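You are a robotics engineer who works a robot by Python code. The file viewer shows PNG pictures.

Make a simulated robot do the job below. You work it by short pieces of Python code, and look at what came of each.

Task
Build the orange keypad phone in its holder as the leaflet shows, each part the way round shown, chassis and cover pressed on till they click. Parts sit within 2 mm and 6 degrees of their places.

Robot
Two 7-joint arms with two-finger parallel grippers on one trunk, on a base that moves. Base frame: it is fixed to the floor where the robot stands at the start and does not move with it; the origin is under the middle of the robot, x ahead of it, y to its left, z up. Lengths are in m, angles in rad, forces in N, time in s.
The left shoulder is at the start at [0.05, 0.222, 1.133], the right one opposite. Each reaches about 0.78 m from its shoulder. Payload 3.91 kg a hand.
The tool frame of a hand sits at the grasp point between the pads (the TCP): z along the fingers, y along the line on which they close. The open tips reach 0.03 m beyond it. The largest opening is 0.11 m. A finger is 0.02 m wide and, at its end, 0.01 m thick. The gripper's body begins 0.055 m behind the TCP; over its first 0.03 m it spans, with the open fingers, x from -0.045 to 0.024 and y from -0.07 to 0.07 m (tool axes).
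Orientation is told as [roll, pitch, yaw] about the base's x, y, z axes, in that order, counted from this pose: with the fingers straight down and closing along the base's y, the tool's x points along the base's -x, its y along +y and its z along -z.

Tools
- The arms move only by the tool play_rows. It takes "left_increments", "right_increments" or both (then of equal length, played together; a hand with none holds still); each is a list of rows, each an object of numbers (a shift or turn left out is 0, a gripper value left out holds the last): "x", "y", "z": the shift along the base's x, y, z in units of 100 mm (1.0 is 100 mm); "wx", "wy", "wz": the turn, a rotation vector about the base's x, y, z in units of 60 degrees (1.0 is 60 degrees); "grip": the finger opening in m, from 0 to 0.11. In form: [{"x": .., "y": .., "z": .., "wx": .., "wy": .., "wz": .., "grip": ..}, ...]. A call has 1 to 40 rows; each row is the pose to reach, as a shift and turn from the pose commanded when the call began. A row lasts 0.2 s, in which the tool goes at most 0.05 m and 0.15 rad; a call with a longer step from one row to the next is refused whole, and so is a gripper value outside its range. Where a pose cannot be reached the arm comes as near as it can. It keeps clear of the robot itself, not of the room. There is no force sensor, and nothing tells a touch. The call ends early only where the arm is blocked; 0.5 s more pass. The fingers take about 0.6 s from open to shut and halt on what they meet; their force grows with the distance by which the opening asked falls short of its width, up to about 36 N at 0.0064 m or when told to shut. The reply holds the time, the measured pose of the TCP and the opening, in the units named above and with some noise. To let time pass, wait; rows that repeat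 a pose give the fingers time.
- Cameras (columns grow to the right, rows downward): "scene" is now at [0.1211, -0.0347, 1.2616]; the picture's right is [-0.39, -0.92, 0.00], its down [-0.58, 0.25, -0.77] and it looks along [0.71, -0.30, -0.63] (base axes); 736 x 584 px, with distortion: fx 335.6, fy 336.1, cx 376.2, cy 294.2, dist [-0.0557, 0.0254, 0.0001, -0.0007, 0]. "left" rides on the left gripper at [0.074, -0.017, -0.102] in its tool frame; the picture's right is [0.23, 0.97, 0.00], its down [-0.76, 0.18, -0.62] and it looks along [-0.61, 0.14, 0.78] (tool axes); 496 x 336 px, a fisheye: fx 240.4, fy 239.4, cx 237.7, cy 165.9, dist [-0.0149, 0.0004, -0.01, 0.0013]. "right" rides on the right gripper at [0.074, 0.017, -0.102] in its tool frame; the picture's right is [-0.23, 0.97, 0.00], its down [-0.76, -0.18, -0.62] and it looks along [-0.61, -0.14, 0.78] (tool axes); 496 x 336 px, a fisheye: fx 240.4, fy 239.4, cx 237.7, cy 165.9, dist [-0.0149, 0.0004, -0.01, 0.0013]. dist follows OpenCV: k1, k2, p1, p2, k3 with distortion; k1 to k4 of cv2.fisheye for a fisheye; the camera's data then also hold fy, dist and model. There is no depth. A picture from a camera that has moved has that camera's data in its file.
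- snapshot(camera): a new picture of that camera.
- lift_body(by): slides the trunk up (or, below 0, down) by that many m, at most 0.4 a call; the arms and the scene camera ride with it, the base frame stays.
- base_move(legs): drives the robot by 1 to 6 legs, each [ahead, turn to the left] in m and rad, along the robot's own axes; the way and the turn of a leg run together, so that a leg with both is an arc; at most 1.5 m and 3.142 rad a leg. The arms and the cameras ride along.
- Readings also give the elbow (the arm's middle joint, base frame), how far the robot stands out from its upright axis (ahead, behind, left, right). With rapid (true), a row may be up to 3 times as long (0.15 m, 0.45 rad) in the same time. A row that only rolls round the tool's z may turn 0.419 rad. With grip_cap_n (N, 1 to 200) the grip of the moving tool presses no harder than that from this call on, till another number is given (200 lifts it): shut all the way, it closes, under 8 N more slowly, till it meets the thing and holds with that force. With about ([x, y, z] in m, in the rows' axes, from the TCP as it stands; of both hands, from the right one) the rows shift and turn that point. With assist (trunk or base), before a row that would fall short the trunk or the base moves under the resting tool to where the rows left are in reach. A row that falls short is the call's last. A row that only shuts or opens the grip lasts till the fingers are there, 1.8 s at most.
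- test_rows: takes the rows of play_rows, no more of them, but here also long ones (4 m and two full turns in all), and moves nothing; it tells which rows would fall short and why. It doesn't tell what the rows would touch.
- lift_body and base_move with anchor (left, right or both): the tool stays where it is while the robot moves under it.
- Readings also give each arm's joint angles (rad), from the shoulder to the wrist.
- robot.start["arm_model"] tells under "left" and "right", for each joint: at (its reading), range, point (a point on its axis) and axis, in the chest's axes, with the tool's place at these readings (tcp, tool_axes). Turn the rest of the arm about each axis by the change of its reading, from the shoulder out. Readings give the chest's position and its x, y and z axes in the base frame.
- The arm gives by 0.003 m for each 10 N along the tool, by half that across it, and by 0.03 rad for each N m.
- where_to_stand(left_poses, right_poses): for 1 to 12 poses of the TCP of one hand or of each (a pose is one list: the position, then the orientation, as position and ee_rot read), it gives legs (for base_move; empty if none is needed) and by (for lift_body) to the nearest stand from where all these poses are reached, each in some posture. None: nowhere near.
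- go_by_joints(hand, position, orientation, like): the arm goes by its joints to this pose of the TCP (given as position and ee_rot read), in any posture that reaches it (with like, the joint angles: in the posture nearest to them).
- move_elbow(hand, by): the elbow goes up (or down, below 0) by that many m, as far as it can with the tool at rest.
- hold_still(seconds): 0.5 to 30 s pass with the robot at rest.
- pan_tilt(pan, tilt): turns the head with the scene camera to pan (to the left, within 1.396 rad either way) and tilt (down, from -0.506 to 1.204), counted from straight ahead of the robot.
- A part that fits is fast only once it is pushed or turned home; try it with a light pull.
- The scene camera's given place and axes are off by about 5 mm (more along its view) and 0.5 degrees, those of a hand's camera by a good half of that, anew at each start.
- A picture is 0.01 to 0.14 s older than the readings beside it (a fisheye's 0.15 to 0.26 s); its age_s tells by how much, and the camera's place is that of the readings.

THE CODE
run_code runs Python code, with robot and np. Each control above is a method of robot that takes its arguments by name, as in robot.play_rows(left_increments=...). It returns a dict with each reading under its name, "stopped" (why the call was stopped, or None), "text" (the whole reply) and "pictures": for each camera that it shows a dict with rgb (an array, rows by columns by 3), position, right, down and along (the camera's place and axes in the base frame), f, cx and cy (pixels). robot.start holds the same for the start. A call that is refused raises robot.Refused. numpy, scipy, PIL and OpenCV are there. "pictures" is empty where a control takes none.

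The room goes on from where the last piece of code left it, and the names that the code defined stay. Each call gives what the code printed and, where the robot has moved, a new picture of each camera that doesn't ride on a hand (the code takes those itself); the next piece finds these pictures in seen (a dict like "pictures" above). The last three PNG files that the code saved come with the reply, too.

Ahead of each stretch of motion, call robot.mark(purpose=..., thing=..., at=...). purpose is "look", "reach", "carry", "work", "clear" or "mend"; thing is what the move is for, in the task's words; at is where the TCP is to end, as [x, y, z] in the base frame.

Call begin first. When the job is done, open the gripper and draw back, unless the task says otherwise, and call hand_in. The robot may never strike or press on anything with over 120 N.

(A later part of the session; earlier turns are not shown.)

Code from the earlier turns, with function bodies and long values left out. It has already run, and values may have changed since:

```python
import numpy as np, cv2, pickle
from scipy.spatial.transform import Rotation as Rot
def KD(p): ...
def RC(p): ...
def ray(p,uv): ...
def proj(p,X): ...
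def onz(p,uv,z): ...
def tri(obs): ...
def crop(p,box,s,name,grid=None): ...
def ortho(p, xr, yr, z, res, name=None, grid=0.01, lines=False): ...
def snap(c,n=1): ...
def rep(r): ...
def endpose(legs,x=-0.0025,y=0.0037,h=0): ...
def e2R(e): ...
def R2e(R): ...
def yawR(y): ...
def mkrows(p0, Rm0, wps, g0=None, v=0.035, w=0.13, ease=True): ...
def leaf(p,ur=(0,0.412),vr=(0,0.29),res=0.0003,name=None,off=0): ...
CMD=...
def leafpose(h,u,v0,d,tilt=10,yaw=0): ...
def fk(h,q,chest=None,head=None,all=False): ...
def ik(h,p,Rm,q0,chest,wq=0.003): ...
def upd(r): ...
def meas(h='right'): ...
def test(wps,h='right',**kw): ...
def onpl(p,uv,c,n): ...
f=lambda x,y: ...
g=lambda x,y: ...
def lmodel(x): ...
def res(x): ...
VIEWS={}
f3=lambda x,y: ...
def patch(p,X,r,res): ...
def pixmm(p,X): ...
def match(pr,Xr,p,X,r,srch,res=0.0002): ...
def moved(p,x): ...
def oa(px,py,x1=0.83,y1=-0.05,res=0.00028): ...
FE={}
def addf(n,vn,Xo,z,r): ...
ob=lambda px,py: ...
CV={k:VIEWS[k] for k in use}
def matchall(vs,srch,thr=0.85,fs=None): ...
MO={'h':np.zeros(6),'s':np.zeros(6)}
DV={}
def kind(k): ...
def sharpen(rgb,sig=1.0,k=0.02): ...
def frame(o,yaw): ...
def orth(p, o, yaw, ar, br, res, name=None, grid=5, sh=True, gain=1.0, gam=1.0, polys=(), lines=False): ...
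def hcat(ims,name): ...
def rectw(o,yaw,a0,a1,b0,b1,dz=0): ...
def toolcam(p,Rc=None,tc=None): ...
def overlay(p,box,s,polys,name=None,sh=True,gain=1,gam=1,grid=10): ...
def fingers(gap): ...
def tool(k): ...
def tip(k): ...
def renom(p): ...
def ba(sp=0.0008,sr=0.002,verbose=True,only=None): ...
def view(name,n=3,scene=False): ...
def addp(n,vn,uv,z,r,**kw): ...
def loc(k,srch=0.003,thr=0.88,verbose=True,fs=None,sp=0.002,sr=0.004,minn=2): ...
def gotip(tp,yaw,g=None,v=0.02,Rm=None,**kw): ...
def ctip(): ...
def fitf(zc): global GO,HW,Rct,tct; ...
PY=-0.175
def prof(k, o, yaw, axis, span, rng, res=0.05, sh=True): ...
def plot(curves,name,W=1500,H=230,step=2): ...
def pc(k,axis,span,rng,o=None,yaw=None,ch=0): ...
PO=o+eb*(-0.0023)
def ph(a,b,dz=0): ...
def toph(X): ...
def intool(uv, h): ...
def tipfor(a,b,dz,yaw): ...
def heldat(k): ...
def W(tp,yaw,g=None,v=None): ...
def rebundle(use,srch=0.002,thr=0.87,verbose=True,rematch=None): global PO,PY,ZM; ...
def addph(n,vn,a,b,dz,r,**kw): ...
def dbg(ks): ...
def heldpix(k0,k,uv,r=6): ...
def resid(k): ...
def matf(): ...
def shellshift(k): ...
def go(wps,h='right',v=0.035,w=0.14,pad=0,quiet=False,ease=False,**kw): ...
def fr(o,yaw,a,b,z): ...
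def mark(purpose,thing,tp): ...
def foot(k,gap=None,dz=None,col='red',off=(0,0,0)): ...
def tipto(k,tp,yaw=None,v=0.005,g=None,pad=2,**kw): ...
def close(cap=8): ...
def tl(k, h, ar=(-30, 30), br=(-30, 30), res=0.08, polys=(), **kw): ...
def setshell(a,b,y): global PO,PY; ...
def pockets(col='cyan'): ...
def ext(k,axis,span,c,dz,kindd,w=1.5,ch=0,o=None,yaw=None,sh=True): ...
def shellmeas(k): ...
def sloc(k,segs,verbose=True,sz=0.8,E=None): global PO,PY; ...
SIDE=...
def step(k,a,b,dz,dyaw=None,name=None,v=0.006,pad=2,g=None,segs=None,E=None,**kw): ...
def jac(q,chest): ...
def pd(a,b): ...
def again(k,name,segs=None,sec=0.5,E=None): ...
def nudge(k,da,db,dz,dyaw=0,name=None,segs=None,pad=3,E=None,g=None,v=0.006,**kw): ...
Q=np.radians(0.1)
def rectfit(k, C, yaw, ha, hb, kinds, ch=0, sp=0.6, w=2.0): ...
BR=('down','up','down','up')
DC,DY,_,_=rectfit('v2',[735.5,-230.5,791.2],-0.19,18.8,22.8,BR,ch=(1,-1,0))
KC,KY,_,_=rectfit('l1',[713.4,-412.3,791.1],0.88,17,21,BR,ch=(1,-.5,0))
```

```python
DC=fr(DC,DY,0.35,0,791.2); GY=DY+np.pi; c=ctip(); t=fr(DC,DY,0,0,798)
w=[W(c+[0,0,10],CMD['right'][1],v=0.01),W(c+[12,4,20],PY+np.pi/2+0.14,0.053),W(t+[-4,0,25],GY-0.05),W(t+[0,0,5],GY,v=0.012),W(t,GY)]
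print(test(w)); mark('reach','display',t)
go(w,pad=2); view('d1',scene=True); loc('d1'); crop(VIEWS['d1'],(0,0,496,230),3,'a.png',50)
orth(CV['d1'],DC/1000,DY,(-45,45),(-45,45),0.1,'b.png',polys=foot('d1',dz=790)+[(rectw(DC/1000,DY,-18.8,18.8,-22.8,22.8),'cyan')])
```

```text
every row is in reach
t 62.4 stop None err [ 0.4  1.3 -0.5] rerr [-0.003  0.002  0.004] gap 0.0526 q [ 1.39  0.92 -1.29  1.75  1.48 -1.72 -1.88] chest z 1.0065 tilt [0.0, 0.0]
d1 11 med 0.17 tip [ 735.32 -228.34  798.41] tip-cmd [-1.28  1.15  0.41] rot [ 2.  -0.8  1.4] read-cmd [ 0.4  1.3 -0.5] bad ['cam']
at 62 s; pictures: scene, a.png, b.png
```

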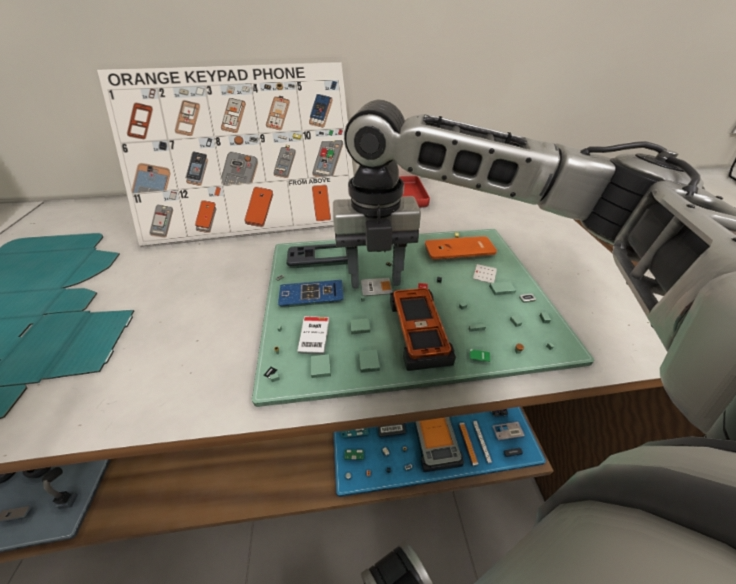

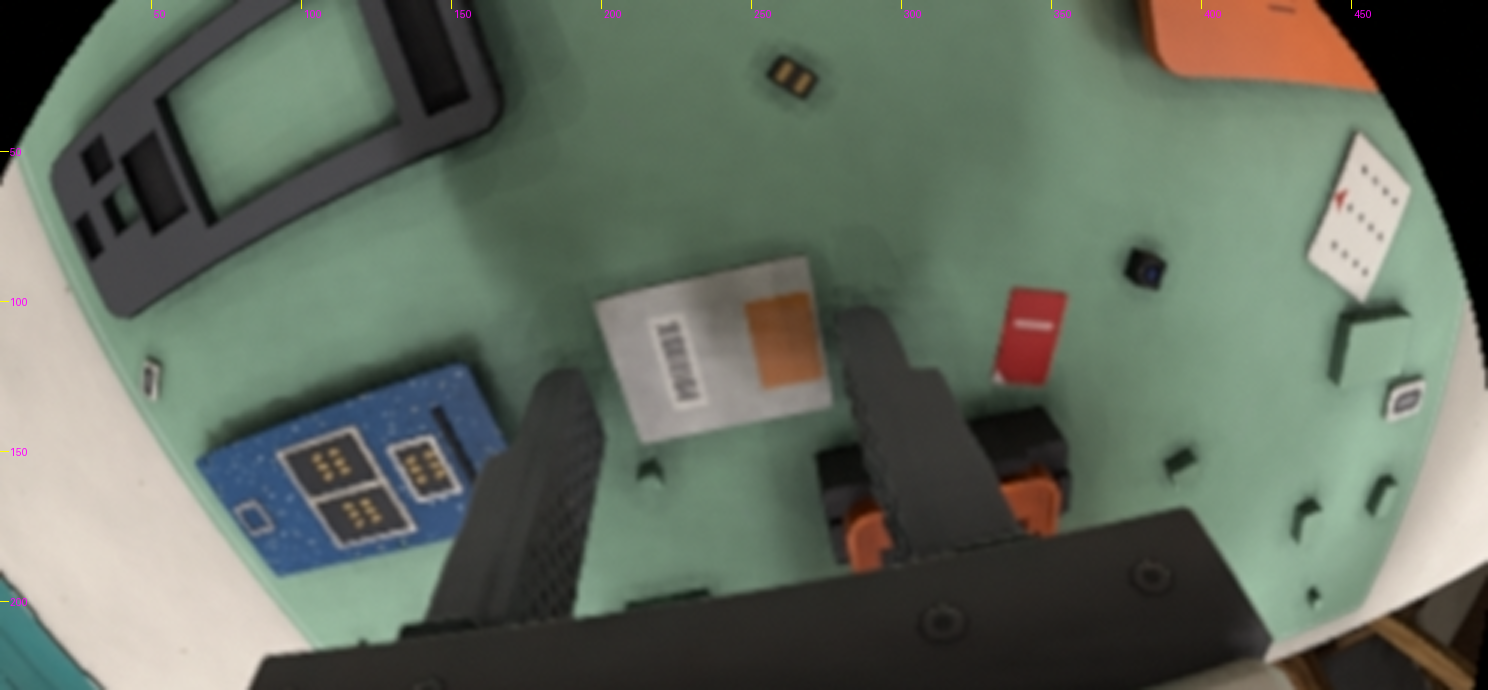

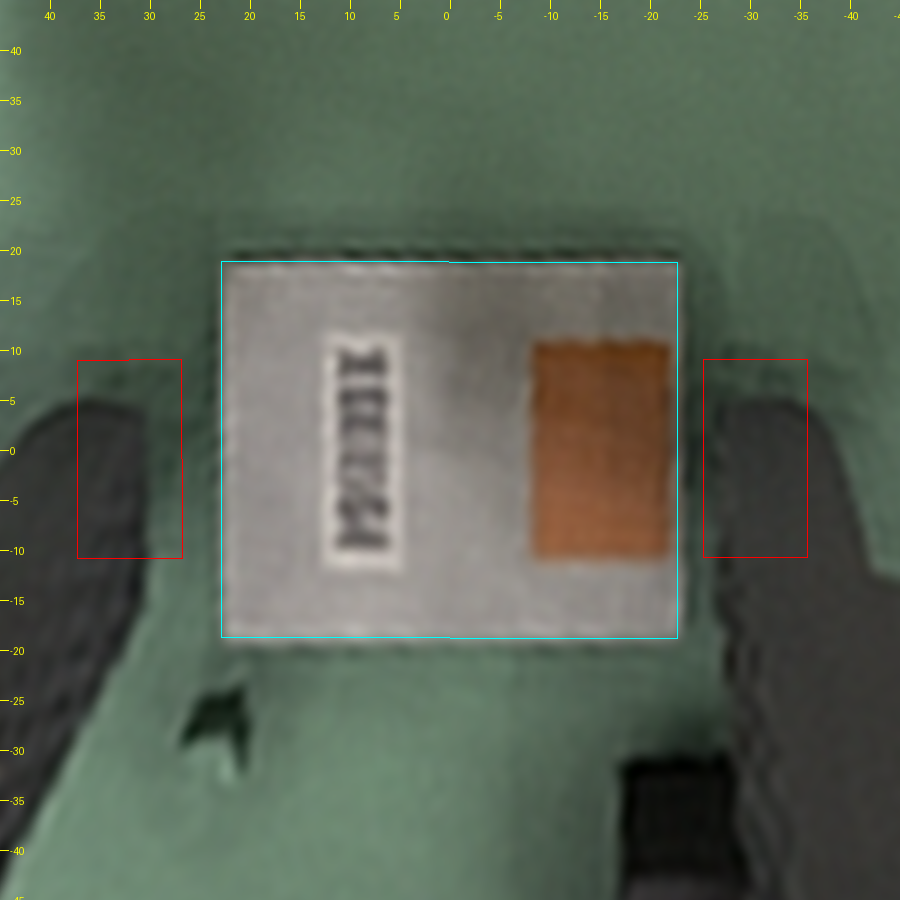

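```python
FE['cam']['gone']=True
tipto('d1',fr(DC,DY,0,-0.2,788.5),v=0.005,pad=1)
close(8); view('d2')
for n in('d_lab','d_tab'): FE[n]['gone']=True
DV['d2']=DV['d1'].copy(); loc('d2')
h=791.2-tip('d2')[2]*1000; print('top above tips',h)
tl('d2',h,(-25,25),(-32,32),0.07,name='a.png',lines=True)
C,y,_,_=rectfit('d2_t',[0,0,h],0,18.8,22.8,BR,ch=(1,-1,0))
print([ext('d2_t','a',(10,20),c,h,kd,o=np.zeros(3),yaw=0,ch=(1,0,-1)) for c,kd in((11,'down'),(-11,'up'))])
```

```text
move [ 1.24 -1.35 -9.91]
t 63.3 stop None err [-0.9  1.4 -0.9] rerr [-0.001  0.001  0.004] gap 0.0526 q [ 1.37  0.92 -1.3   1.75  1.47 -1.7  -1.89] chest z 1.0066 tilt [-0.0003, 0.0]
t 64.3 stop None err [-0.9  1.4 -0.9] rerr [-0.001  0.001  0.004] gap 0.0454 q [ 1.37  0.92 -1.3   1.75  1.47 -1.7  -1.89] chest z 1.0065 tilt [-0.0002, 0.0001]
d2 8 med 0.16 tip [ 736.04 -230.04  789.34] tip-cmd [-1.79  0.8   1.26] rot [ 4.9 -0.5  0. ] read-cmd [-0.9  1.4 -0.9] bad []
top above tips 1.8562642022627642
d2_t C [-0.53 -0.4   1.86] yaw -0.0036 size 38.54 45.24 {'+a': (19.3, 19.24), '-a': (-19.3, -19.24), '+b': (22.65, 22.57), '-b': (-22.62, -22.64)}
[10.58, -11.32]
at 64 s; pictures: scene, a.png
```

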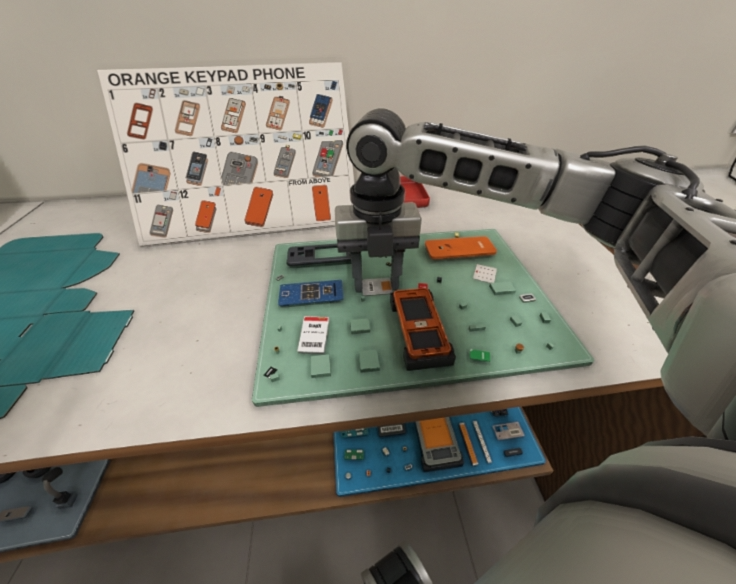

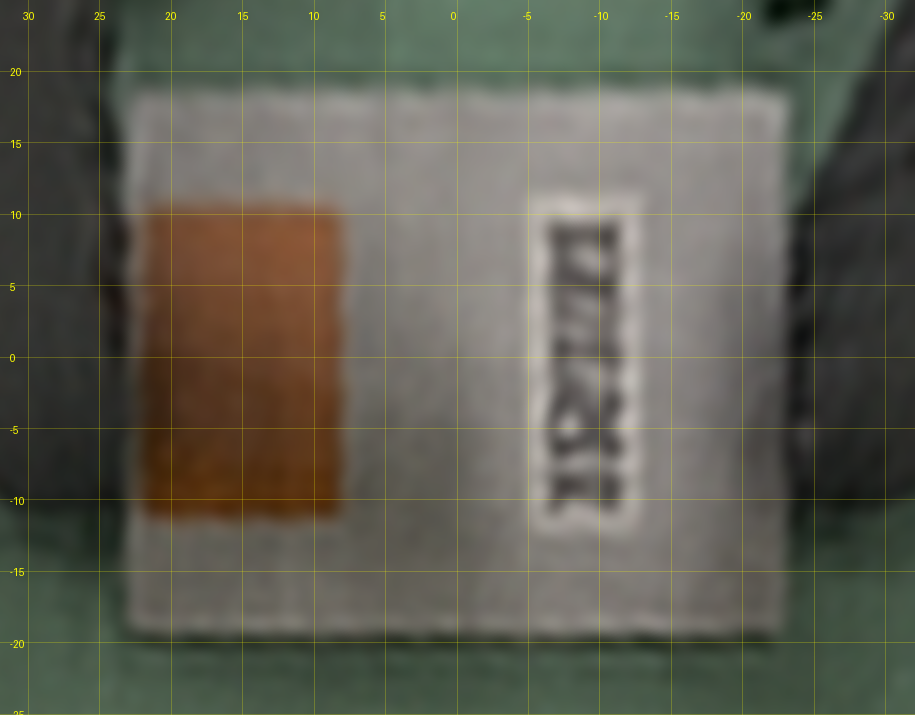

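```python
HELD=np.array([0.55,-0.15,-2.2]); GY=PY+np.pi/2
BIAS=np.array([0.05,0.35,0.0])
c=ctip(); t=tipfor(21.5,0,4.0,GY)-BIAS
mark('carry','display',t)
go([W(c+[0,0,12],CMD['right'][1],v=0.012),W(c+[-3,-1,36],R2e(CMD['right'][1])[2]-0.13,v=0.028),W(t+[2,1,14],GY+0.06),W(t+[0,0,4],GY,v=0.01),W(t,GY,v=0.002)],pad=2)
def look(name,prev=None,segs=None,scene=False,E=None):
    view(name,scene=scene)
    if prev: DV[name]=DV[prev].copy(); CV[name]=moved(moved(VIEWS[name],MO['h']),DV[name])
    loc(name)
    if segs: sloc(name,segs,E=E); print('HELD at',*heldat(name))
look('d3','l11',SIDE)
hcat([orth(CV['d3'],PO,PY,(-66,66),(-32,32),0.13,gain=1.3,polys=pockets()),tl('d3',2.2,(-25,25),(-32,32),0.08,lines=True,gain=1.3)],'b.png')
rectfit('d3_t',[0,0,2.2],0,18.8,22.8,BR,ch=2);print([ext('d3_t','a',(10,20),c,2.2,kd,o=np.zeros(3),yaw=0,ch=(1,0,-1)) for c,kd in((11,'down'),(-11,'up'))])
```

```text
t 68.0 stop None err [ 0.7  1.7 -1.5] rerr [0.    0.    0.003] gap 0.0457 q [ 1.38  1.15 -1.26  2.11  1.57 -1.73 -0.2 ] chest z 1.007 tilt [0.0, 0.0]
d3 6 med 0.1 tip [ 656.92 -260.32  813.75] tip-cmd [0.91 0.7  0.04] rot [-1.3  0.1 -1.8] read-cmd [ 0.7  1.7 -1.5] bad []
shell shift [0.28 0.83 0.48] -0.0002 res rimR:0.04 rimR:0.06 rimR:0.02 rimR:-0.02 rimR:-0.01 rimL:-0.06 rimT:0.04 rimB:-0.03 rimB:-0.03 kL:-0.04 kB:0.01
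HELD at [22.25  0.6   6.07] 3.87 [-0.0001  0.0013  1.5689]
d3_t C [-0.57  0.09  2.2 ] yaw -0.0025 size 38.4 46.16 {'+a': (19.2, 19.18), '-a': (-19.23, -19.19), '+b': (23.1, 23.06), '-b': (-23.12, -23.04)}
[10.32, -11.44]
at 68 s; pictures: scene, b.png
```

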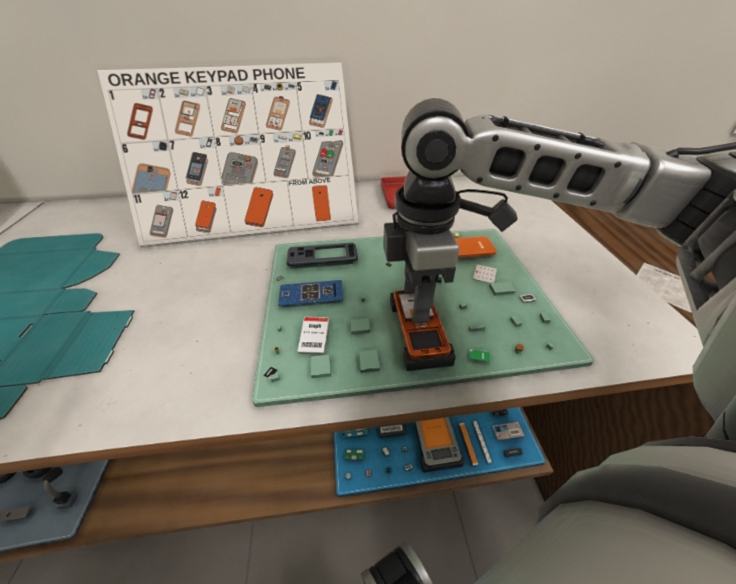

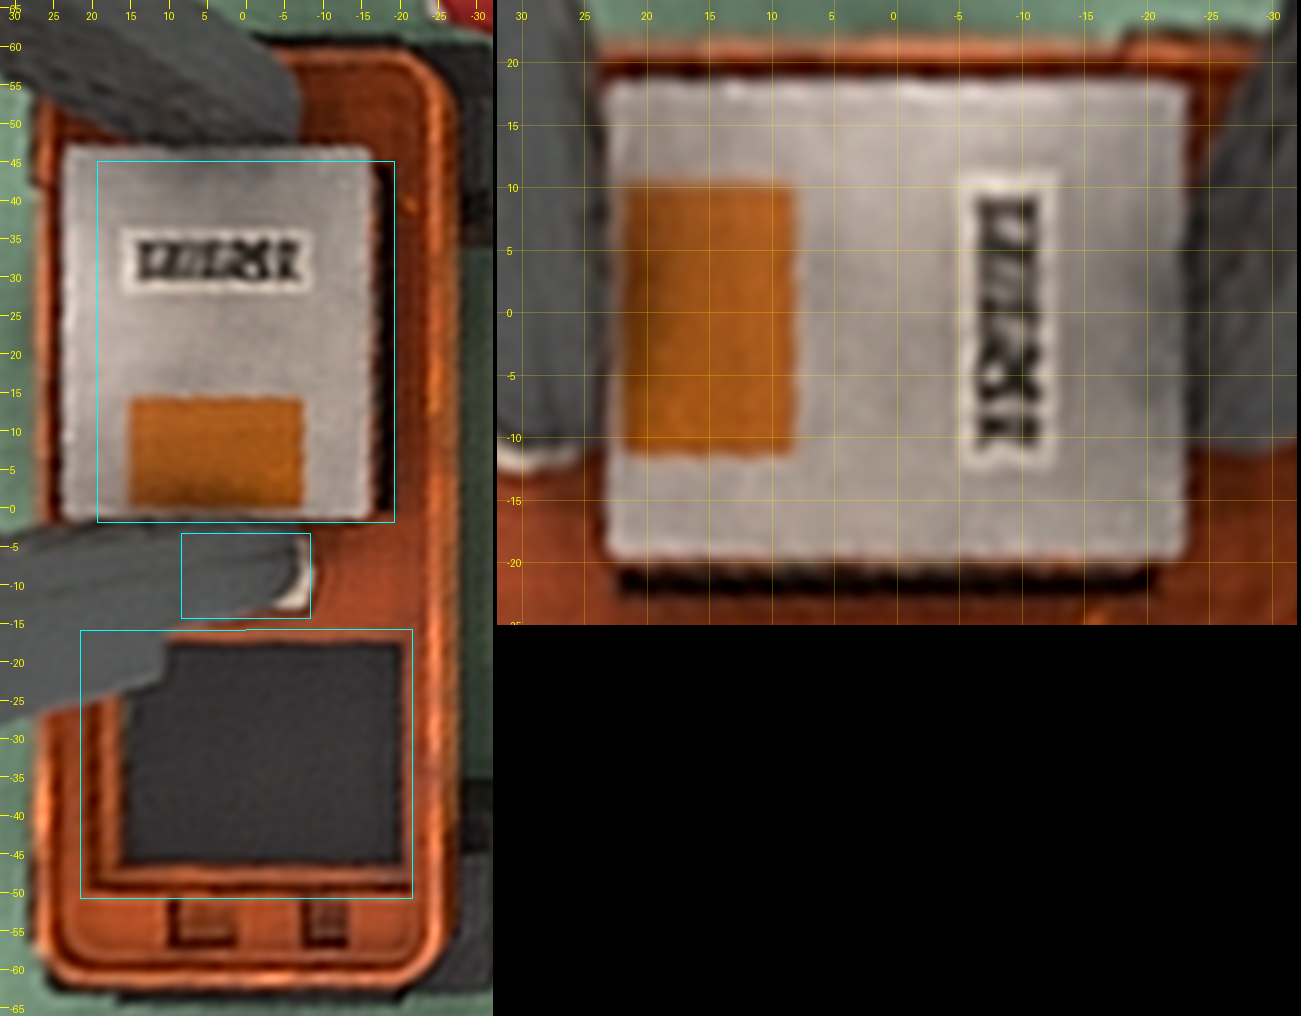

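```python
HELD=np.array([0.56,0.05,-2.2]); print(heldat('d3'))
nudge('d3',-0.25,-0.35,-1.7,0.004,'d4',SIDE)
```

```text
(array([22.05,  0.59,  6.07]), np.float64(3.87), array([-0.0001,  0.0013,  1.5689]))
t 68.9 stop None err [ 1.3  1.6 -1.5] rerr [ 0.     0.    -0.001] gap 0.0457 q [ 1.38  1.15 -1.26  2.11  1.57 -1.73 -0.2 ] chest z 1.007 tilt [0.0, 0.0]
d4 6 med 0.09 tip [ 656.68 -260.27  811.66] tip-cmd [ 0.97  1.05 -0.36] rot [-0.7 -0.2 -5.3] read-cmd [ 1.3  1.6 -1.5] bad []
shell shift [0.29 0.83 0.53] -0.0002 res rimR:0.05 rimR:0.04 rimR:0.04 rimR:-0.01 rimR:-0.03 rimL:-0.05 rimT:0.04 rimB:0.00 rimB:-0.02 kL:-0.05 kB:-0.02
HELD at [21.79  0.58  3.92] 1.72 [-0.0003  0.0006  1.5694]
at 69 s; pictures: scene
```

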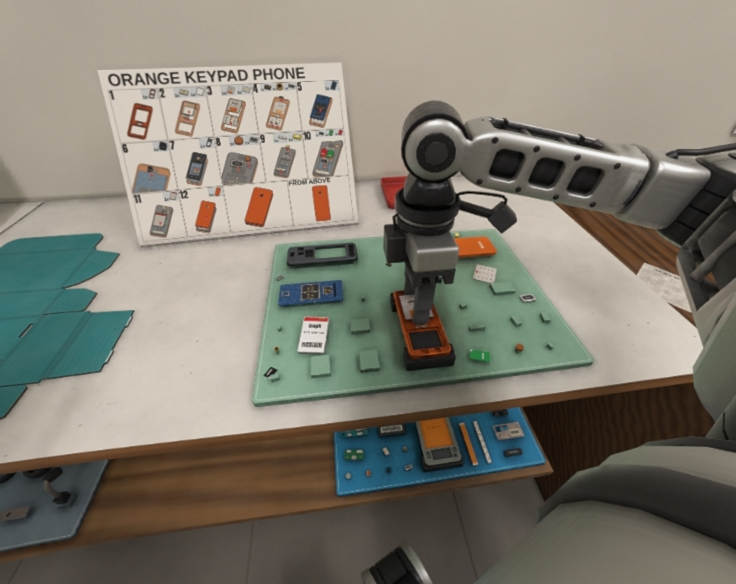

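```python
nudge('d4',-0.25,-0.5,-1.2,0.002,'d5',SIDE)
```

```text
t 69.8 stop None err [ 1.3  1.2 -0. ] rerr [ 0.     0.    -0.003] gap 0.0457 q [ 1.38  1.15 -1.26  2.12  1.57 -1.73 -0.2 ] chest z 1.007 tilt [0.0, 0.0]
d5 6 med 0.11 tip [ 655.4  -261.    811.86] tip-cmd [0.03 0.76 1.04] rot [-0.6 -0.1 -7.2] read-cmd [ 1.3  1.2 -0. ] bad []
shell shift [0.26 0.84 0.61] -0.0003 res rimR:0.04 rimR:0.04 rimR:0.04 rimR:-0.04 rimR:0.00 rimL:-0.02 rimT:0.04 rimB:-0.01 rimB:-0.01 kL:-0.06 kB:-0.01
HELD at [20.69 -0.36  4.05] 1.84 [-0.0002  0.0006  1.5696]
at 70 s; pictures: scene
```

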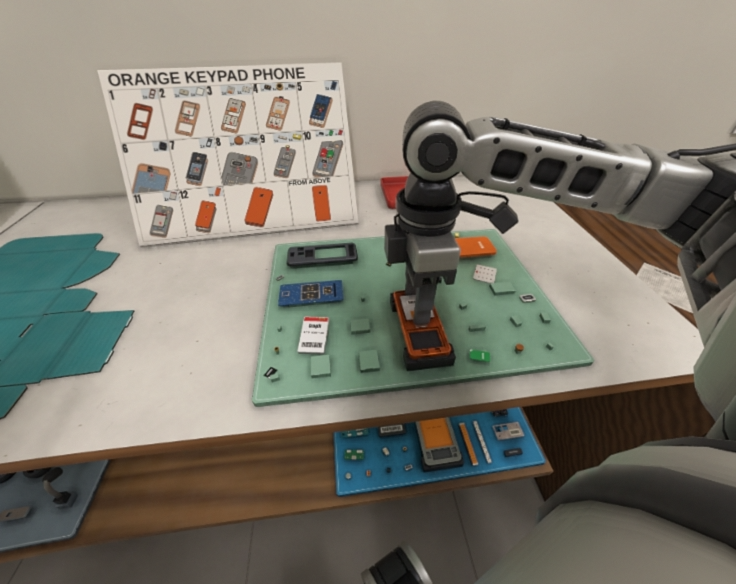

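```python
ser=[['n6','n8','n10'],['l4','l6','l7','l8','l9','l10','l11'],['d3','d4','d5']]
POs,PYs=PO.copy(),PY; DAT={}
for s in ser:
    for k in s:
        if k[0]!='n':
            sloc(k,SIDE,verbose=False); X=toph(tip(k)*1000); X=fr(POs*1000,PYs,X[0],X[1],X[2])
        else: X=tip(k)*1000
        c=VIEWS[k]['cmd']; DAT[k]=(X,(c[0]+c[1][:,2]*.03)*1000,R2e(tool(k)[1]),VIEWS[k]['tcp']*1000,VIEWS[k]['rep']['position']*1000)
PO,PY=POs,PYs; sloc('d5',SIDE,verbose=False)
Rr=Rot.from_euler('z',-0.244).as_matrix()
for k,(X,c,e,rd,rc) in DAT.items(): print(k,'true',(Rr@X).round(2),'cmd',(Rr@c).round(2),'tilt',(e[:2]*1000).round(1),'read',(Rr@(rd-VIEWS[k]['chest']*1000)).round(1),VIEWS[k]['chest'])
out=[]
for s_ in np.arange(0.8,1.45,0.02):
    for th in np.radians(np.arange(0,90,1.)):
        Rt=np.array([[np.cos(th),np.sin(th)],[-np.sin(th),np.cos(th)]]); sc=0
        for s in ser:
            U=np.array([Rt@DAT[k][0][:2] for k in s if k!='l10'])/s_
            sc+=np.abs(np.exp(2j*np.pi*U).sum(0)).sum()
        out.append((round(sc/24,2),round(s_,2),round(np.degrees(th))))
print(sorted(out)[::-1][:12])
```

```text
n6 true [ 544.18 -400.69  810.14] cmd [ 545.46 -401.54  809.88] tilt [-2.3  1.1] read [ 339.3 -256.9 -166.7] [ 0.2341 -0.0902  1.0064]
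n8 true [ 546.56 -401.05  810.29] cmd [ 547.24 -401.46  810.09] tilt [-2.8  2.1] read [ 342.1 -256.5 -166.8] [ 0.2341 -0.0902  1.0064]
n10 true [ 545.62 -400.59  809.3 ] cmd [ 546.52 -400.86  809.74] tilt [-2.4  1.5] read [ 341.6 -256.  -167.9] [ 0.2341 -0.0902  1.0063]
l4 true [ 576.39 -406.83    8.39] cmd [ 576.51 -408.31  816.4 ] tilt [-1.6  0.4] read [ 371.5 -263.2 -159.1] [ 0.2339 -0.0908  1.0054]
l6 true [ 576.11 -409.12    1.8 ] cmd [ 575.7  -409.16  810.63] tilt [-0.   2.6] read [ 372.1 -264.6 -164.8] [ 0.2339 -0.0908  1.0054]
l7 true [ 575.71 -408.14   -0.04] cmd [ 575.34 -408.13  809.83] tilt [-0.5  2.4] read [ 371.  -264.  -166.5] [ 0.2339 -0.0908  1.0054]
l8 true [ 574.9  -407.6     0.97] cmd [ 575.17 -407.65  810.68] tilt [-0.3  3.4] read [ 371.2 -262.9 -166.1] [ 0.2339 -0.0908  1.0054]
l9 true [ 575.72 -406.98   -0.12] cmd [ 575.57 -407.61  809.78] tilt [-0.1  2.1] read [ 370.3 -262.  -166.7] [ 0.2339 -0.0908  1.0054]
l10 true [ 575.7  -406.98   -0.08] cmd [ 575.42 -408.19  809.93] tilt [-0.2  2. ] read [ 370.3 -262.  -166.7] [ 0.2339 -0.0908  1.0054]
l11 true [ 575.16 -407.86    0.97] cmd [ 575.43 -407.93  810.83] tilt [0.2 3.2] read [ 370.4 -262.8 -166.1] [ 0.2339 -0.0908  1.0054]
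d3 true [ 574.57 -411.29    3.86] cmd [ 573.52 -411.77  813.71] tilt [-0.1  1.3] read [ 370.8 -264.9 -164.8] [ 0.2329 -0.0918  1.007 ]
d4 true [ 574.32 -411.2     1.72] cmd [ 573.15 -411.99  812.01] tilt [-0.3  0.6] read [ 371.  -265.4 -166.5] [ 0.2329 -0.0918  1.007 ]
d5 true [ 572.93 -411.62    1.86] cmd [ 572.72 -412.34  810.81] tilt [-0.2  0.6] read [ 370.5 -266.2 -166.2] [ 0.2329 -0.0918  1.007 ]
[(np.float64(0.66), np.float64(0.8), 25), (np.float64(0.66), np.float64(0.8), 24), (np.float64(0.66), np.float64(0.8), 23), (np.float64(0.65), np.float64(0.8), 26), (np.float64(0.65), np.float64(0.8), 22), (np.float64(0.64), np.float64(0.8), 27), (np.float64(0.63), np.float64(0.82), 24), (np.float64(0.63), np.float64(0.8), 21), (np.float64(0.62), np.float64(0.82), 26), (np.float64(0.62), np.float64(0.82), 25), (np.float64(0.62), np.float64(0.82), 23), (np.float64(0.61), np.float64(1.02), 73)]
at 70 s; pictures: none, as the robot has not moved
```

```python
nudge('d5',0.35,0.2,-0.3,0.0,'d6',SIDE)
```

```text
t 70.7 stop None err [-0.8  1.8 -0.9] rerr [ 0.     0.    -0.003] gap 0.0457 q [ 1.37  1.15 -1.26  2.12  1.57 -1.72 -0.2 ] chest z 1.007 tilt [0.0, 0.0]
d6 6 med 0.1 tip [ 655.64 -260.26  810.19] tip-cmd [-0.11  1.37 -0.33] rot [-0.3  0.2 -7.3] read-cmd [-0.8  1.8 -0.9] bad []
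shell shift [0.26 0.89 0.58] -0.0006 res rimR:0.04 rimR:0.04 rimR:0.02 rimR:-0.04 rimR:0.01 rimL:0.01 rimT:0.03 rimB:0.00 rimB:-0.02 kL:-0.10 kB:-0.02
HELD at [20.81  0.37  2.41] 0.21 [0.0001 0.0003 1.5698]
at 71 s; pictures: scene
```

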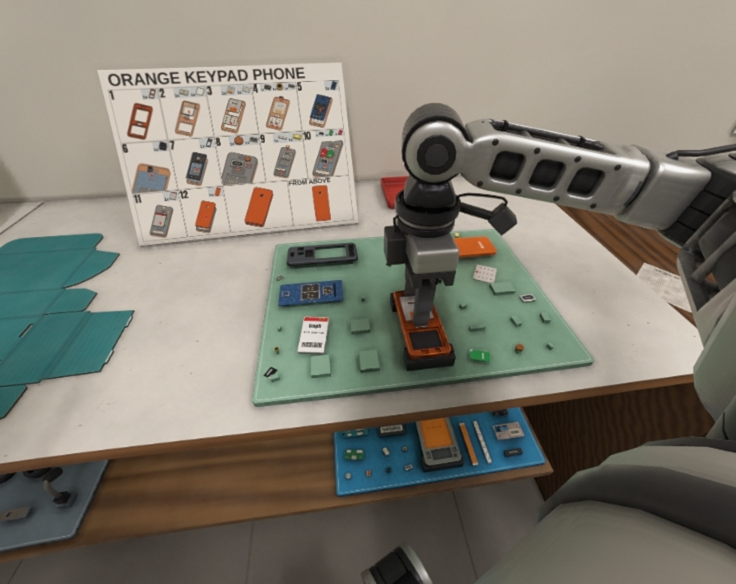

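```python
def jrep(ks):
    acc=np.zeros(7)
    for a,b in zip(ks[:-1],ks[1:]):
        A,B=VIEWS[a],VIEWS[b]; J=jac(A['q'],A['chest']); n=np.round(B['q']/Q)-np.round(A['q']/Q); dc=pd(A['cmd'],B['cmd']); pv=np.linalg.pinv(J)@dc/Q/1000; acc+=n-pv
        print(a,b,'cmd',dc.round(1),'vis',pd(tool(a),tool(b)).round(1),'fk',(J@n*Q*1000).round(1),'\n     n',n,'pinv',pv.round(1),'cum err',acc.round(1),'dt',round(B['t']-A['t'],1))
jrep(['d3','d4','d5','d6']); jrep(['l6','l7','l8','l9','l10','l11'])
```

```text
d3 d4 cmd [-0.3 -0.3 -1.7  0.   0.   4. ] vis [-0.2  0.  -2.1  0.6 -0.3  0.5] fk [-0.1  0.4 -2.2  1.3  1.3 -0.4] 
     n [-3.  0. -1.  0. -2.  3.  0.] pinv [-2.1  1.2 -1.2  1.1 -2.   2.4 -2.6] cum err [-0.9 -1.2  0.2 -1.1  0.   0.6  2.6] dt 0.9
d4 d5 cmd [-0.3 -0.4 -1.2  0.   0.   2. ] vis [-1.3 -0.7  0.2  0.1  0.1  0.1] fk [-1.1 -0.9  0.5 -0.3 -2.6 -0.1] 
     n [0. 3. 1. 4. 0. 0. 1.] pinv [-1.5  1.4 -0.8  1.1 -1.3  1.8 -1.6] cum err [ 0.6  0.4  1.9  1.8  1.4 -1.2  5.2] dt 0.9
d5 d6 cmd [ 0.4  0.1 -0.3  0.   0.   0. ] vis [ 0.2  0.7 -1.7  0.3  0.3 -0.1] fk [ 0.3  1.1 -1.6  0.8  0.7  1.3] 
     n [-2. -2. -1. -1. -2.  2.  0.] pinv [-0.3 -0.6 -0.3 -0.9 -0.6  0.3 -0.4] cum err [-1.1 -1.   1.2  1.7 -0.1  0.5  5.5] dt 0.9
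l6 l7 cmd [-0.6  0.9 -0.8  0.   0.   4. ] vis [-0.6  0.9 -1.9  0.1 -0.5  8.5] fk [-0.3  1.3 -1.6  1.1 -2.4  9.7] 
     n [-2. -1. -1.  2. -3.  3. -3.] pinv [-0.8 -1.1 -0.7  1.3 -0.9  0.9 -0.1] cum err [-1.2  0.1 -0.3  0.7 -2.1  2.1 -2.9] dt 0.9
l7 l8 cmd [-0.3  0.4  0.8  0.   0.   0. ] vis [-0.9  0.4  0.9 -0.9  0.4  0.5] fk [-0.8  0.   1.  -0.6  1.2 -1.4] 
     n [ 1.  0.  1.  1.  2. -2.  2.] pinv [ 1.  -0.7  0.6  0.4  1.1 -1.2  1.2] cum err [-1.2  0.8  0.1  1.3 -1.2  1.3 -2.2] dt 1.3
l8 l9 cmd [ 0.4  0.1 -0.9  0.   0.   0. ] vis [ 0.7  0.8 -1.   1.2 -0.  -0.8] fk [ 0.5  0.9 -1.1 -0.4 -0.4  1.3] 
     n [-1. -2. -1. -1. -2.  1.  0.] pinv [-1.  -0.4 -0.7 -0.8 -1.3  1.1 -0.5] cum err [-1.2 -0.8 -0.2  1.1 -1.9  1.2 -1.7] dt 0.8
l9 l10 cmd [-0.  -0.6  0.1  0.   0.   0. ] vis [-0.  -0.   0.   0.1 -0.1  0.1] fk [0. 0. 0. 0. 0. 0.] 
     n [0. 0. 0. 0. 0. 0. 0.] pinv [ 0.1  1.2  0.2  0.2  0.3 -0.1 -0.9] cum err [-1.3 -1.9 -0.4  0.9 -2.2  1.2 -0.8] dt 0.9
l10 l11 cmd [-0.1  0.3  0.9  0.   0.   0. ] vis [-0.3 -1.   1.  -1.1  0.6  0.3] fk [-0.5 -0.9  1.1  0.4  0.4  0.4] 
     n [ 1.  2.  1.  1.  2. -1. -1.] pinv [ 1.1 -0.6  0.6 -0.1  1.1 -1.2  0.6] cum err [-1.4  0.7 -0.   2.  -1.3  1.5 -2.4] dt 0.9
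at 71 s; pictures: none, as the robot has not moved
```

```python
nudge('d6',0.55,-0.2,0.1,0.0,'d7',SIDE); jrep(['d6','d7'])
```

```text
t 71.6 stop None err [-1.3  2.  -0.9] rerr [ 0.     0.    -0.003] gap 0.0457 q [ 1.37  1.15 -1.26  2.12  1.57 -1.72 -0.2 ] chest z 1.007 tilt [0.0, 0.0]
d7 6 med 0.13 tip [ 655.64 -260.4   810.24] tip-cmd [-0.61  1.52 -0.37] rot [-1.1  0.4 -7.5] read-cmd [-1.3  2.  -0.9] bad []
shell shift [0.28 0.89 0.58] -0.0001 res rimR:0.04 rimR:0.04 rimR:0.03 rimR:-0.03 rimR:0.00 rimL:-0.02 rimT:0.03 rimB:-0.02 rimB:-0.01 kL:-0.06 kB:0.00
HELD at [20.81  0.21  2.46] 0.26 [0.0002 0.0012 1.5691]
d6 d7 cmd [ 0.5 -0.3  0.1  0.   0.   0. ] vis [ 0.  -0.1  0.1 -0.8  0.2 -0.2] fk [ 0.1 -0.6  0.  -0.3 -0.1 -1.7] 
     n [0. 1. 0. 0. 0. 0. 0.] pinv [ 0.1  0.1  0.1 -1.1 -0.  -0.1 -1.2] cum err [-0.1  0.9 -0.1  1.1  0.   0.1  1.2] dt 0.9
at 72 s; pictures: scene
```

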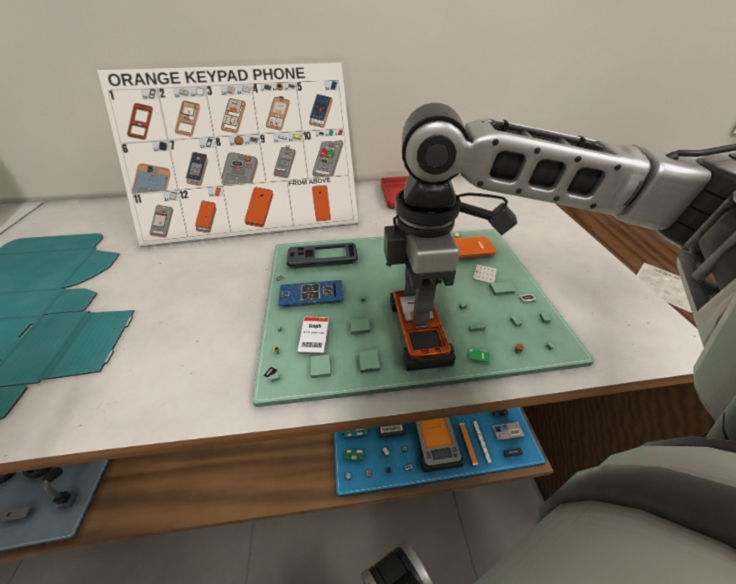

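```python
ser=[['n6','n8','n10'],['l6','l7','l8','l9','l11'],['d3','d4','d5','d6']]
POs,PYs=PO.copy(),PY; TP={}
for s in ser:
    for k in s:
        if k[0]!='n':
            sloc(k,SIDE,verbose=False); X=toph(tip(k)*1000); X=fr(POs*1000,PYs,X[0],X[1],X[2])
        else: X=tip(k)*1000
        TP[k]=X-tool(k)[1][:,2]*30
PO,PY=POs,PYs; sloc('d7',SIDE,verbose=False)
g_=np.arange(-1.2,1.2,0.02); K=np.stack(np.meshgrid(g_,g_,g_[g_>=0],indexing='ij'),-1).reshape(-1,3); nk=np.linalg.norm(K,axis=1); K=K[(nk>0.5)&(nk<1.15)]
sc=sum(np.abs(np.exp(2j*np.pi*K@np.array([TP[k] for k in s]).T).sum(1)) for s in ser)/12
best=[]
for i in np.argsort(-sc)[:4000]:
    if all(np.linalg.norm(K[i]-b)>0.2 for b in best): best.append(K[i]); print(K[i].round(2),round(1/np.linalg.norm(K[i]),2),sc[i].round(2))
```

```text
[-0.26 -1.06  0.1 ] 0.91 0.91
[-0.46 -0.26  0.46] 1.43 0.86
[0.74 0.2  0.32] 1.2 0.85
[ 0.48 -0.86  0.42] 0.93 0.83
[ 0.   -0.02  1.08] 0.93 0.82
[-0.34 -0.88  0.14] 1.05 0.81
[0.22 1.12 0.  ] 0.88 0.8
[-0.94  0.6   0.04] 0.9 0.77
at 72 s; pictures: none, as the robot has not moved
```

```python
nudge('d7',-0.15,0.05,0.7,0.0,'d8',SIDE); jrep(['d7','d8'])
```

```text
t 72.5 stop None err [ 0.5  1.5 -0.8] rerr [ 0.     0.    -0.003] gap 0.0457 q [ 1.38  1.15 -1.26  2.12  1.57 -1.72 -0.2 ] chest z 1.007 tilt [0.0, 0.0]
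d8 6 med 0.1 tip [ 655.68 -260.46  811.22] tip-cmd [-0.44  1.39 -0.09] rot [-1.2 -0.1 -7.4] read-cmd [ 0.5  1.5 -0.8] bad []
shell shift [0.26 0.85 0.47] -0.0003 res rimR:0.05 rimR:0.05 rimR:0.03 rimR:-0.01 rimR:-0.01 rimL:-0.02 rimT:0.03 rimB:-0.04 rimB:-0.02 kL:-0.08 kB:0.02
HELD at [20.87  0.21  3.55] 1.35 [-0.0003  0.0011  1.5694]
d7 d8 cmd [-0.1  0.1  0.7  0.   0.   0. ] vis [ 0.  -0.1  1.  -0.1 -0.6  0.1] fk [-0.2  0.5  0.5 -0.2  0.6  2. ] 
     n [ 1. -1.  0.  0.  1. -1.  0.] pinv [ 0.8 -0.1  0.5  0.2  1.  -0.9  0.4] cum err [ 0.2 -0.9 -0.5 -0.2  0.  -0.1 -0.4] dt 0.9
at 73 s; pictures: scene
```

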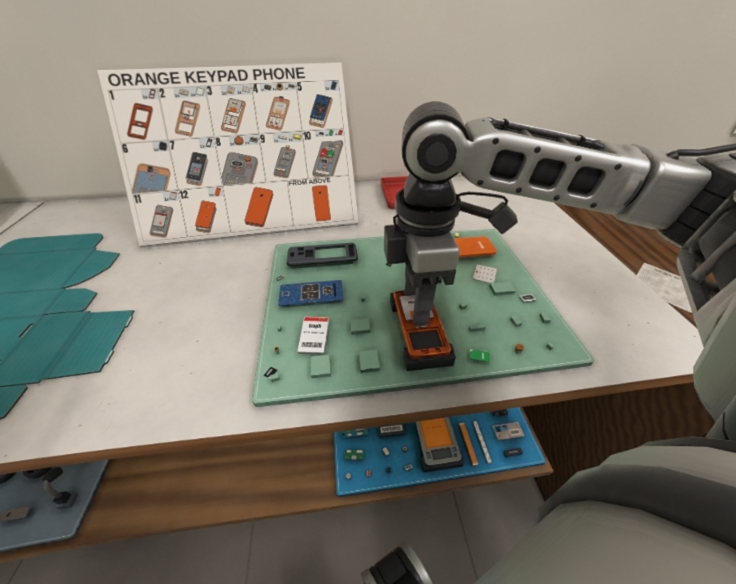

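```python
nudge('d8',0.55,-0.25,-0.7,0.0,'d9',SIDE); jrep(['d8','d9'])
```

```text
t 73.4 stop None err [-0.1  1.9 -0.1] rerr [ 0.     0.    -0.003] gap 0.0457 q [ 1.38  1.15 -1.26  2.12  1.57 -1.72 -0.2 ] chest z 1.007 tilt [0.0, 0.0]
d9 6 med 0.09 tip [ 655.63 -260.42  811.19] tip-cmd [-0.98  1.78  0.58] rot [-0.9  0.1 -7.3] read-cmd [-0.1  1.9 -0.1] bad []
shell shift [0.28 0.85 0.53] -0.0003 res rimR:0.04 rimR:0.04 rimR:0.04 rimR:-0.03 rimR:-0.01 rimL:-0.03 rimT:0.03 rimB:-0.01 rimB:-0.03 kL:-0.05 kB:0.01
HELD at [20.8   0.25  3.46] 1.26 [-0.      0.0009  1.5696]
d8 d9 cmd [ 0.5 -0.3 -0.7  0.   0.   0. ] vis [-0.   0.  -0.   0.3  0.2  0.1] fk [0. 0. 0. 0. 0. 0.] 
     n [0. 0. 0. 0. 0. 0. 0.] pinv [-0.8  0.3 -0.5 -1.  -1.   1.  -1.4] cum err [ 0.8 -0.3  0.5  1.   1.  -1.   1.4] dt 0.9
at 73 s; pictures: scene
```

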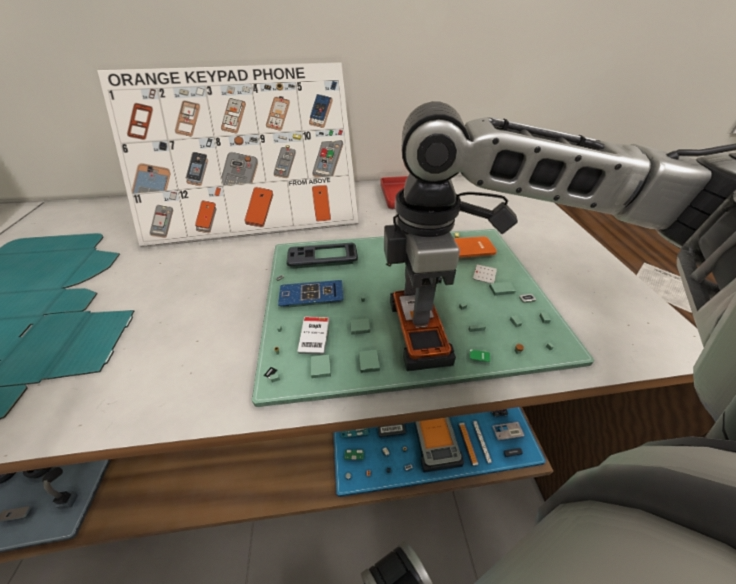

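```python
nudge('d9',-0.1,0.05,-0.35,0.0,'d10',SIDE); jrep(['d9','d10'])
```

```text
t 74.3 stop None err [-1.3  0.8 -0.5] rerr [ 0.     0.    -0.003] gap 0.0457 q [ 1.38  1.16 -1.26  2.12  1.57 -1.72 -0.2 ] chest z 1.007 tilt [0.0, 0.0]
d10 6 med 0.09 tip [ 655.28 -261.45  811.2 ] tip-cmd [-1.25  0.67  0.94] rot [-0.5 -0.  -7.5] read-cmd [-1.3  0.8 -0.5] bad []
shell shift [0.24 0.8  0.59] -0.0008 res rimR:0.03 rimR:0.03 rimR:-0.00 rimR:-0.02 rimR:0.01 rimL:0.01 rimT:0.02 rimB:-0.01 rimB:-0.01 kL:-0.07 kB:-0.01
HELD at [20.67 -0.78  3.41] 1.21 [-0.0001  0.0005  1.5698]
d9 d10 cmd [-0.1  0.1 -0.3  0.   0.   0. ] vis [-0.4 -1.   0.   0.4 -0.1 -0.2] fk [-0.3 -1.3  0.5  0.6 -0.3 -1.5] 
     n [ 0.  3.  1.  1.  1.  0. -1.] pinv [-0.4  0.  -0.3  0.2 -0.4  0.5  0.2] cum err [ 0.4  3.   1.3  0.8  1.4 -0.5 -1.2] dt 0.9
at 74 s; pictures: scene
```

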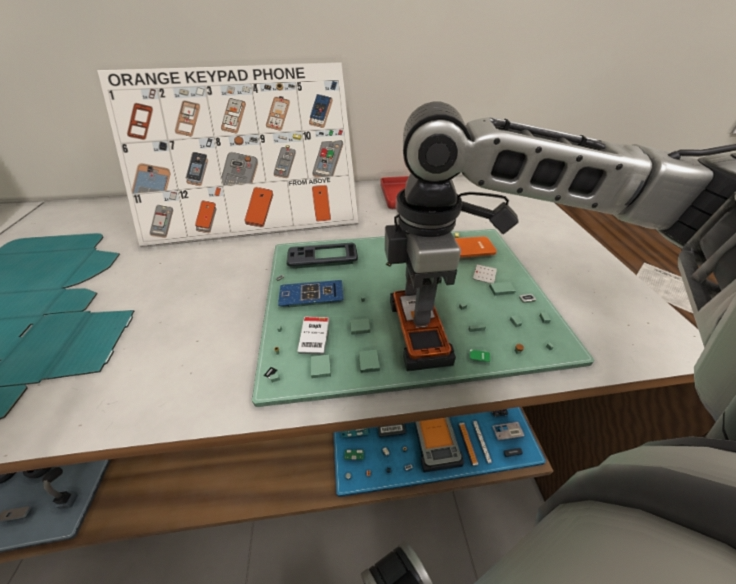

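```python
LB_=np.array([0.946,-0.326,0]); LA_=np.array([0.326,0.946,0])
def lat(k,B,A,z,name,segs,dyaw=0,E=None,**kw):
    o,ea,eb=frame(PO,PY); d=B*LB_+A*LA_; nudge(k,d@ea,d@eb,z,dyaw,name,segs,E=E,**kw)
    dv=pd(tool(k),tool(name)); print('  moved B,A,z',np.round([dv[:3]@LB_,dv[:3]@LA_,dv[2]],2))
lat('d10',0.65,0.5,0.65,'d11',SIDE)
```

```text
t 75.2 stop None err [ 0.4  1.6 -1.6] rerr [ 0.     0.    -0.003] gap 0.0457 q [ 1.38  1.15 -1.26  2.11  1.57 -1.72 -0.21] chest z 1.007 tilt [0.0, 0.0]
d11 6 med 0.1 tip [ 656.58 -261.04  811.07] tip-cmd [-0.73  0.83  0.16] rot [-1.3  0.3 -7.3] read-cmd [ 0.4  1.6 -1.6] bad []
shell shift [0.3  0.84 0.56] 0.0002 res rimR:0.06 rimR:0.04 rimR:0.04 rimR:-0.02 rimR:-0.01 rimL:-0.03 rimT:0.05 rimB:-0.03 rimB:0.01 kL:-0.10 kB:-0.02
HELD at [21.82 -0.2   3.31] 1.11 [0.0001 0.0013 1.569 ]
  moved B,A,z [ 1.1   0.82 -0.13]
at 75 s; pictures: scene
```

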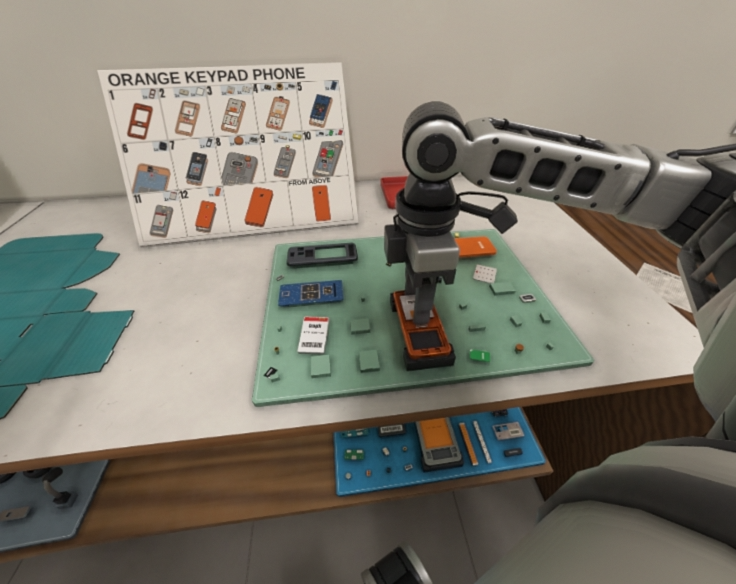

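```python
mark('clear','display',ctip())
nudge('d11',0,0,0,0,'d12',SIDE,g=0.049,pad=2)
hcat([orth(CV[k],PO,PY,(-10,52),(-28,28),0.07,gain=1.3,polys=pockets()) for k in('d11','d12')],'b.png')
for k in('d11','d12'):
    print([ext(k,'b',(3,12),c,0,kd,ch=(1,0,-1),w=3) for c,kd in((12,'down'),(-10,'up'))],[ext(k,'b',sp,c,0,kd,ch=2,w=3) for sp in((2,12),(32,42)) for c,kd in((20,'down'),(-18,'up'))],[ext(k,'a',(-17,-8),c,0,kd,ch=2,w=3) for c,kd in((45,'down'),(-1,'up'))])
```

```text
t 76.0 stop None err [ 0.4  1.5 -1.6] rerr [ 0.     0.    -0.003] gap 0.0485 q [ 1.38  1.15 -1.26  2.11  1.57 -1.72 -0.21] chest z 1.007 tilt [0.0, 0.0]
d12 6 med 0.11 tip [ 656.51 -261.08  811.04] tip-cmd [-0.79  0.78  0.13] rot [-1.1  0.3 -7.1] read-cmd [ 0.4  1.5 -1.6] bad []
shell shift [0.32 0.82 0.57] 0.0002 res rimR:0.07 rimR:0.05 rimR:0.04 rimR:-0.04 rimR:-0.00 rimL:-0.02 rimT:0.05 rimB:-0.02 rimB:0.00 kL:-0.12 kB:-0.03
HELD at [21.75 -0.24  3.27] 1.07 [0.0001 0.0012 1.5692]
[12.72, -9.48] [21.26, -18.14, 21.2, -18.32] [45.86, -1.56]
[10.18, -11.44] [18.26, -19.62, 18.16, -19.66] [44.4, -1.5]
at 76 s; pictures: scene, b.png
```

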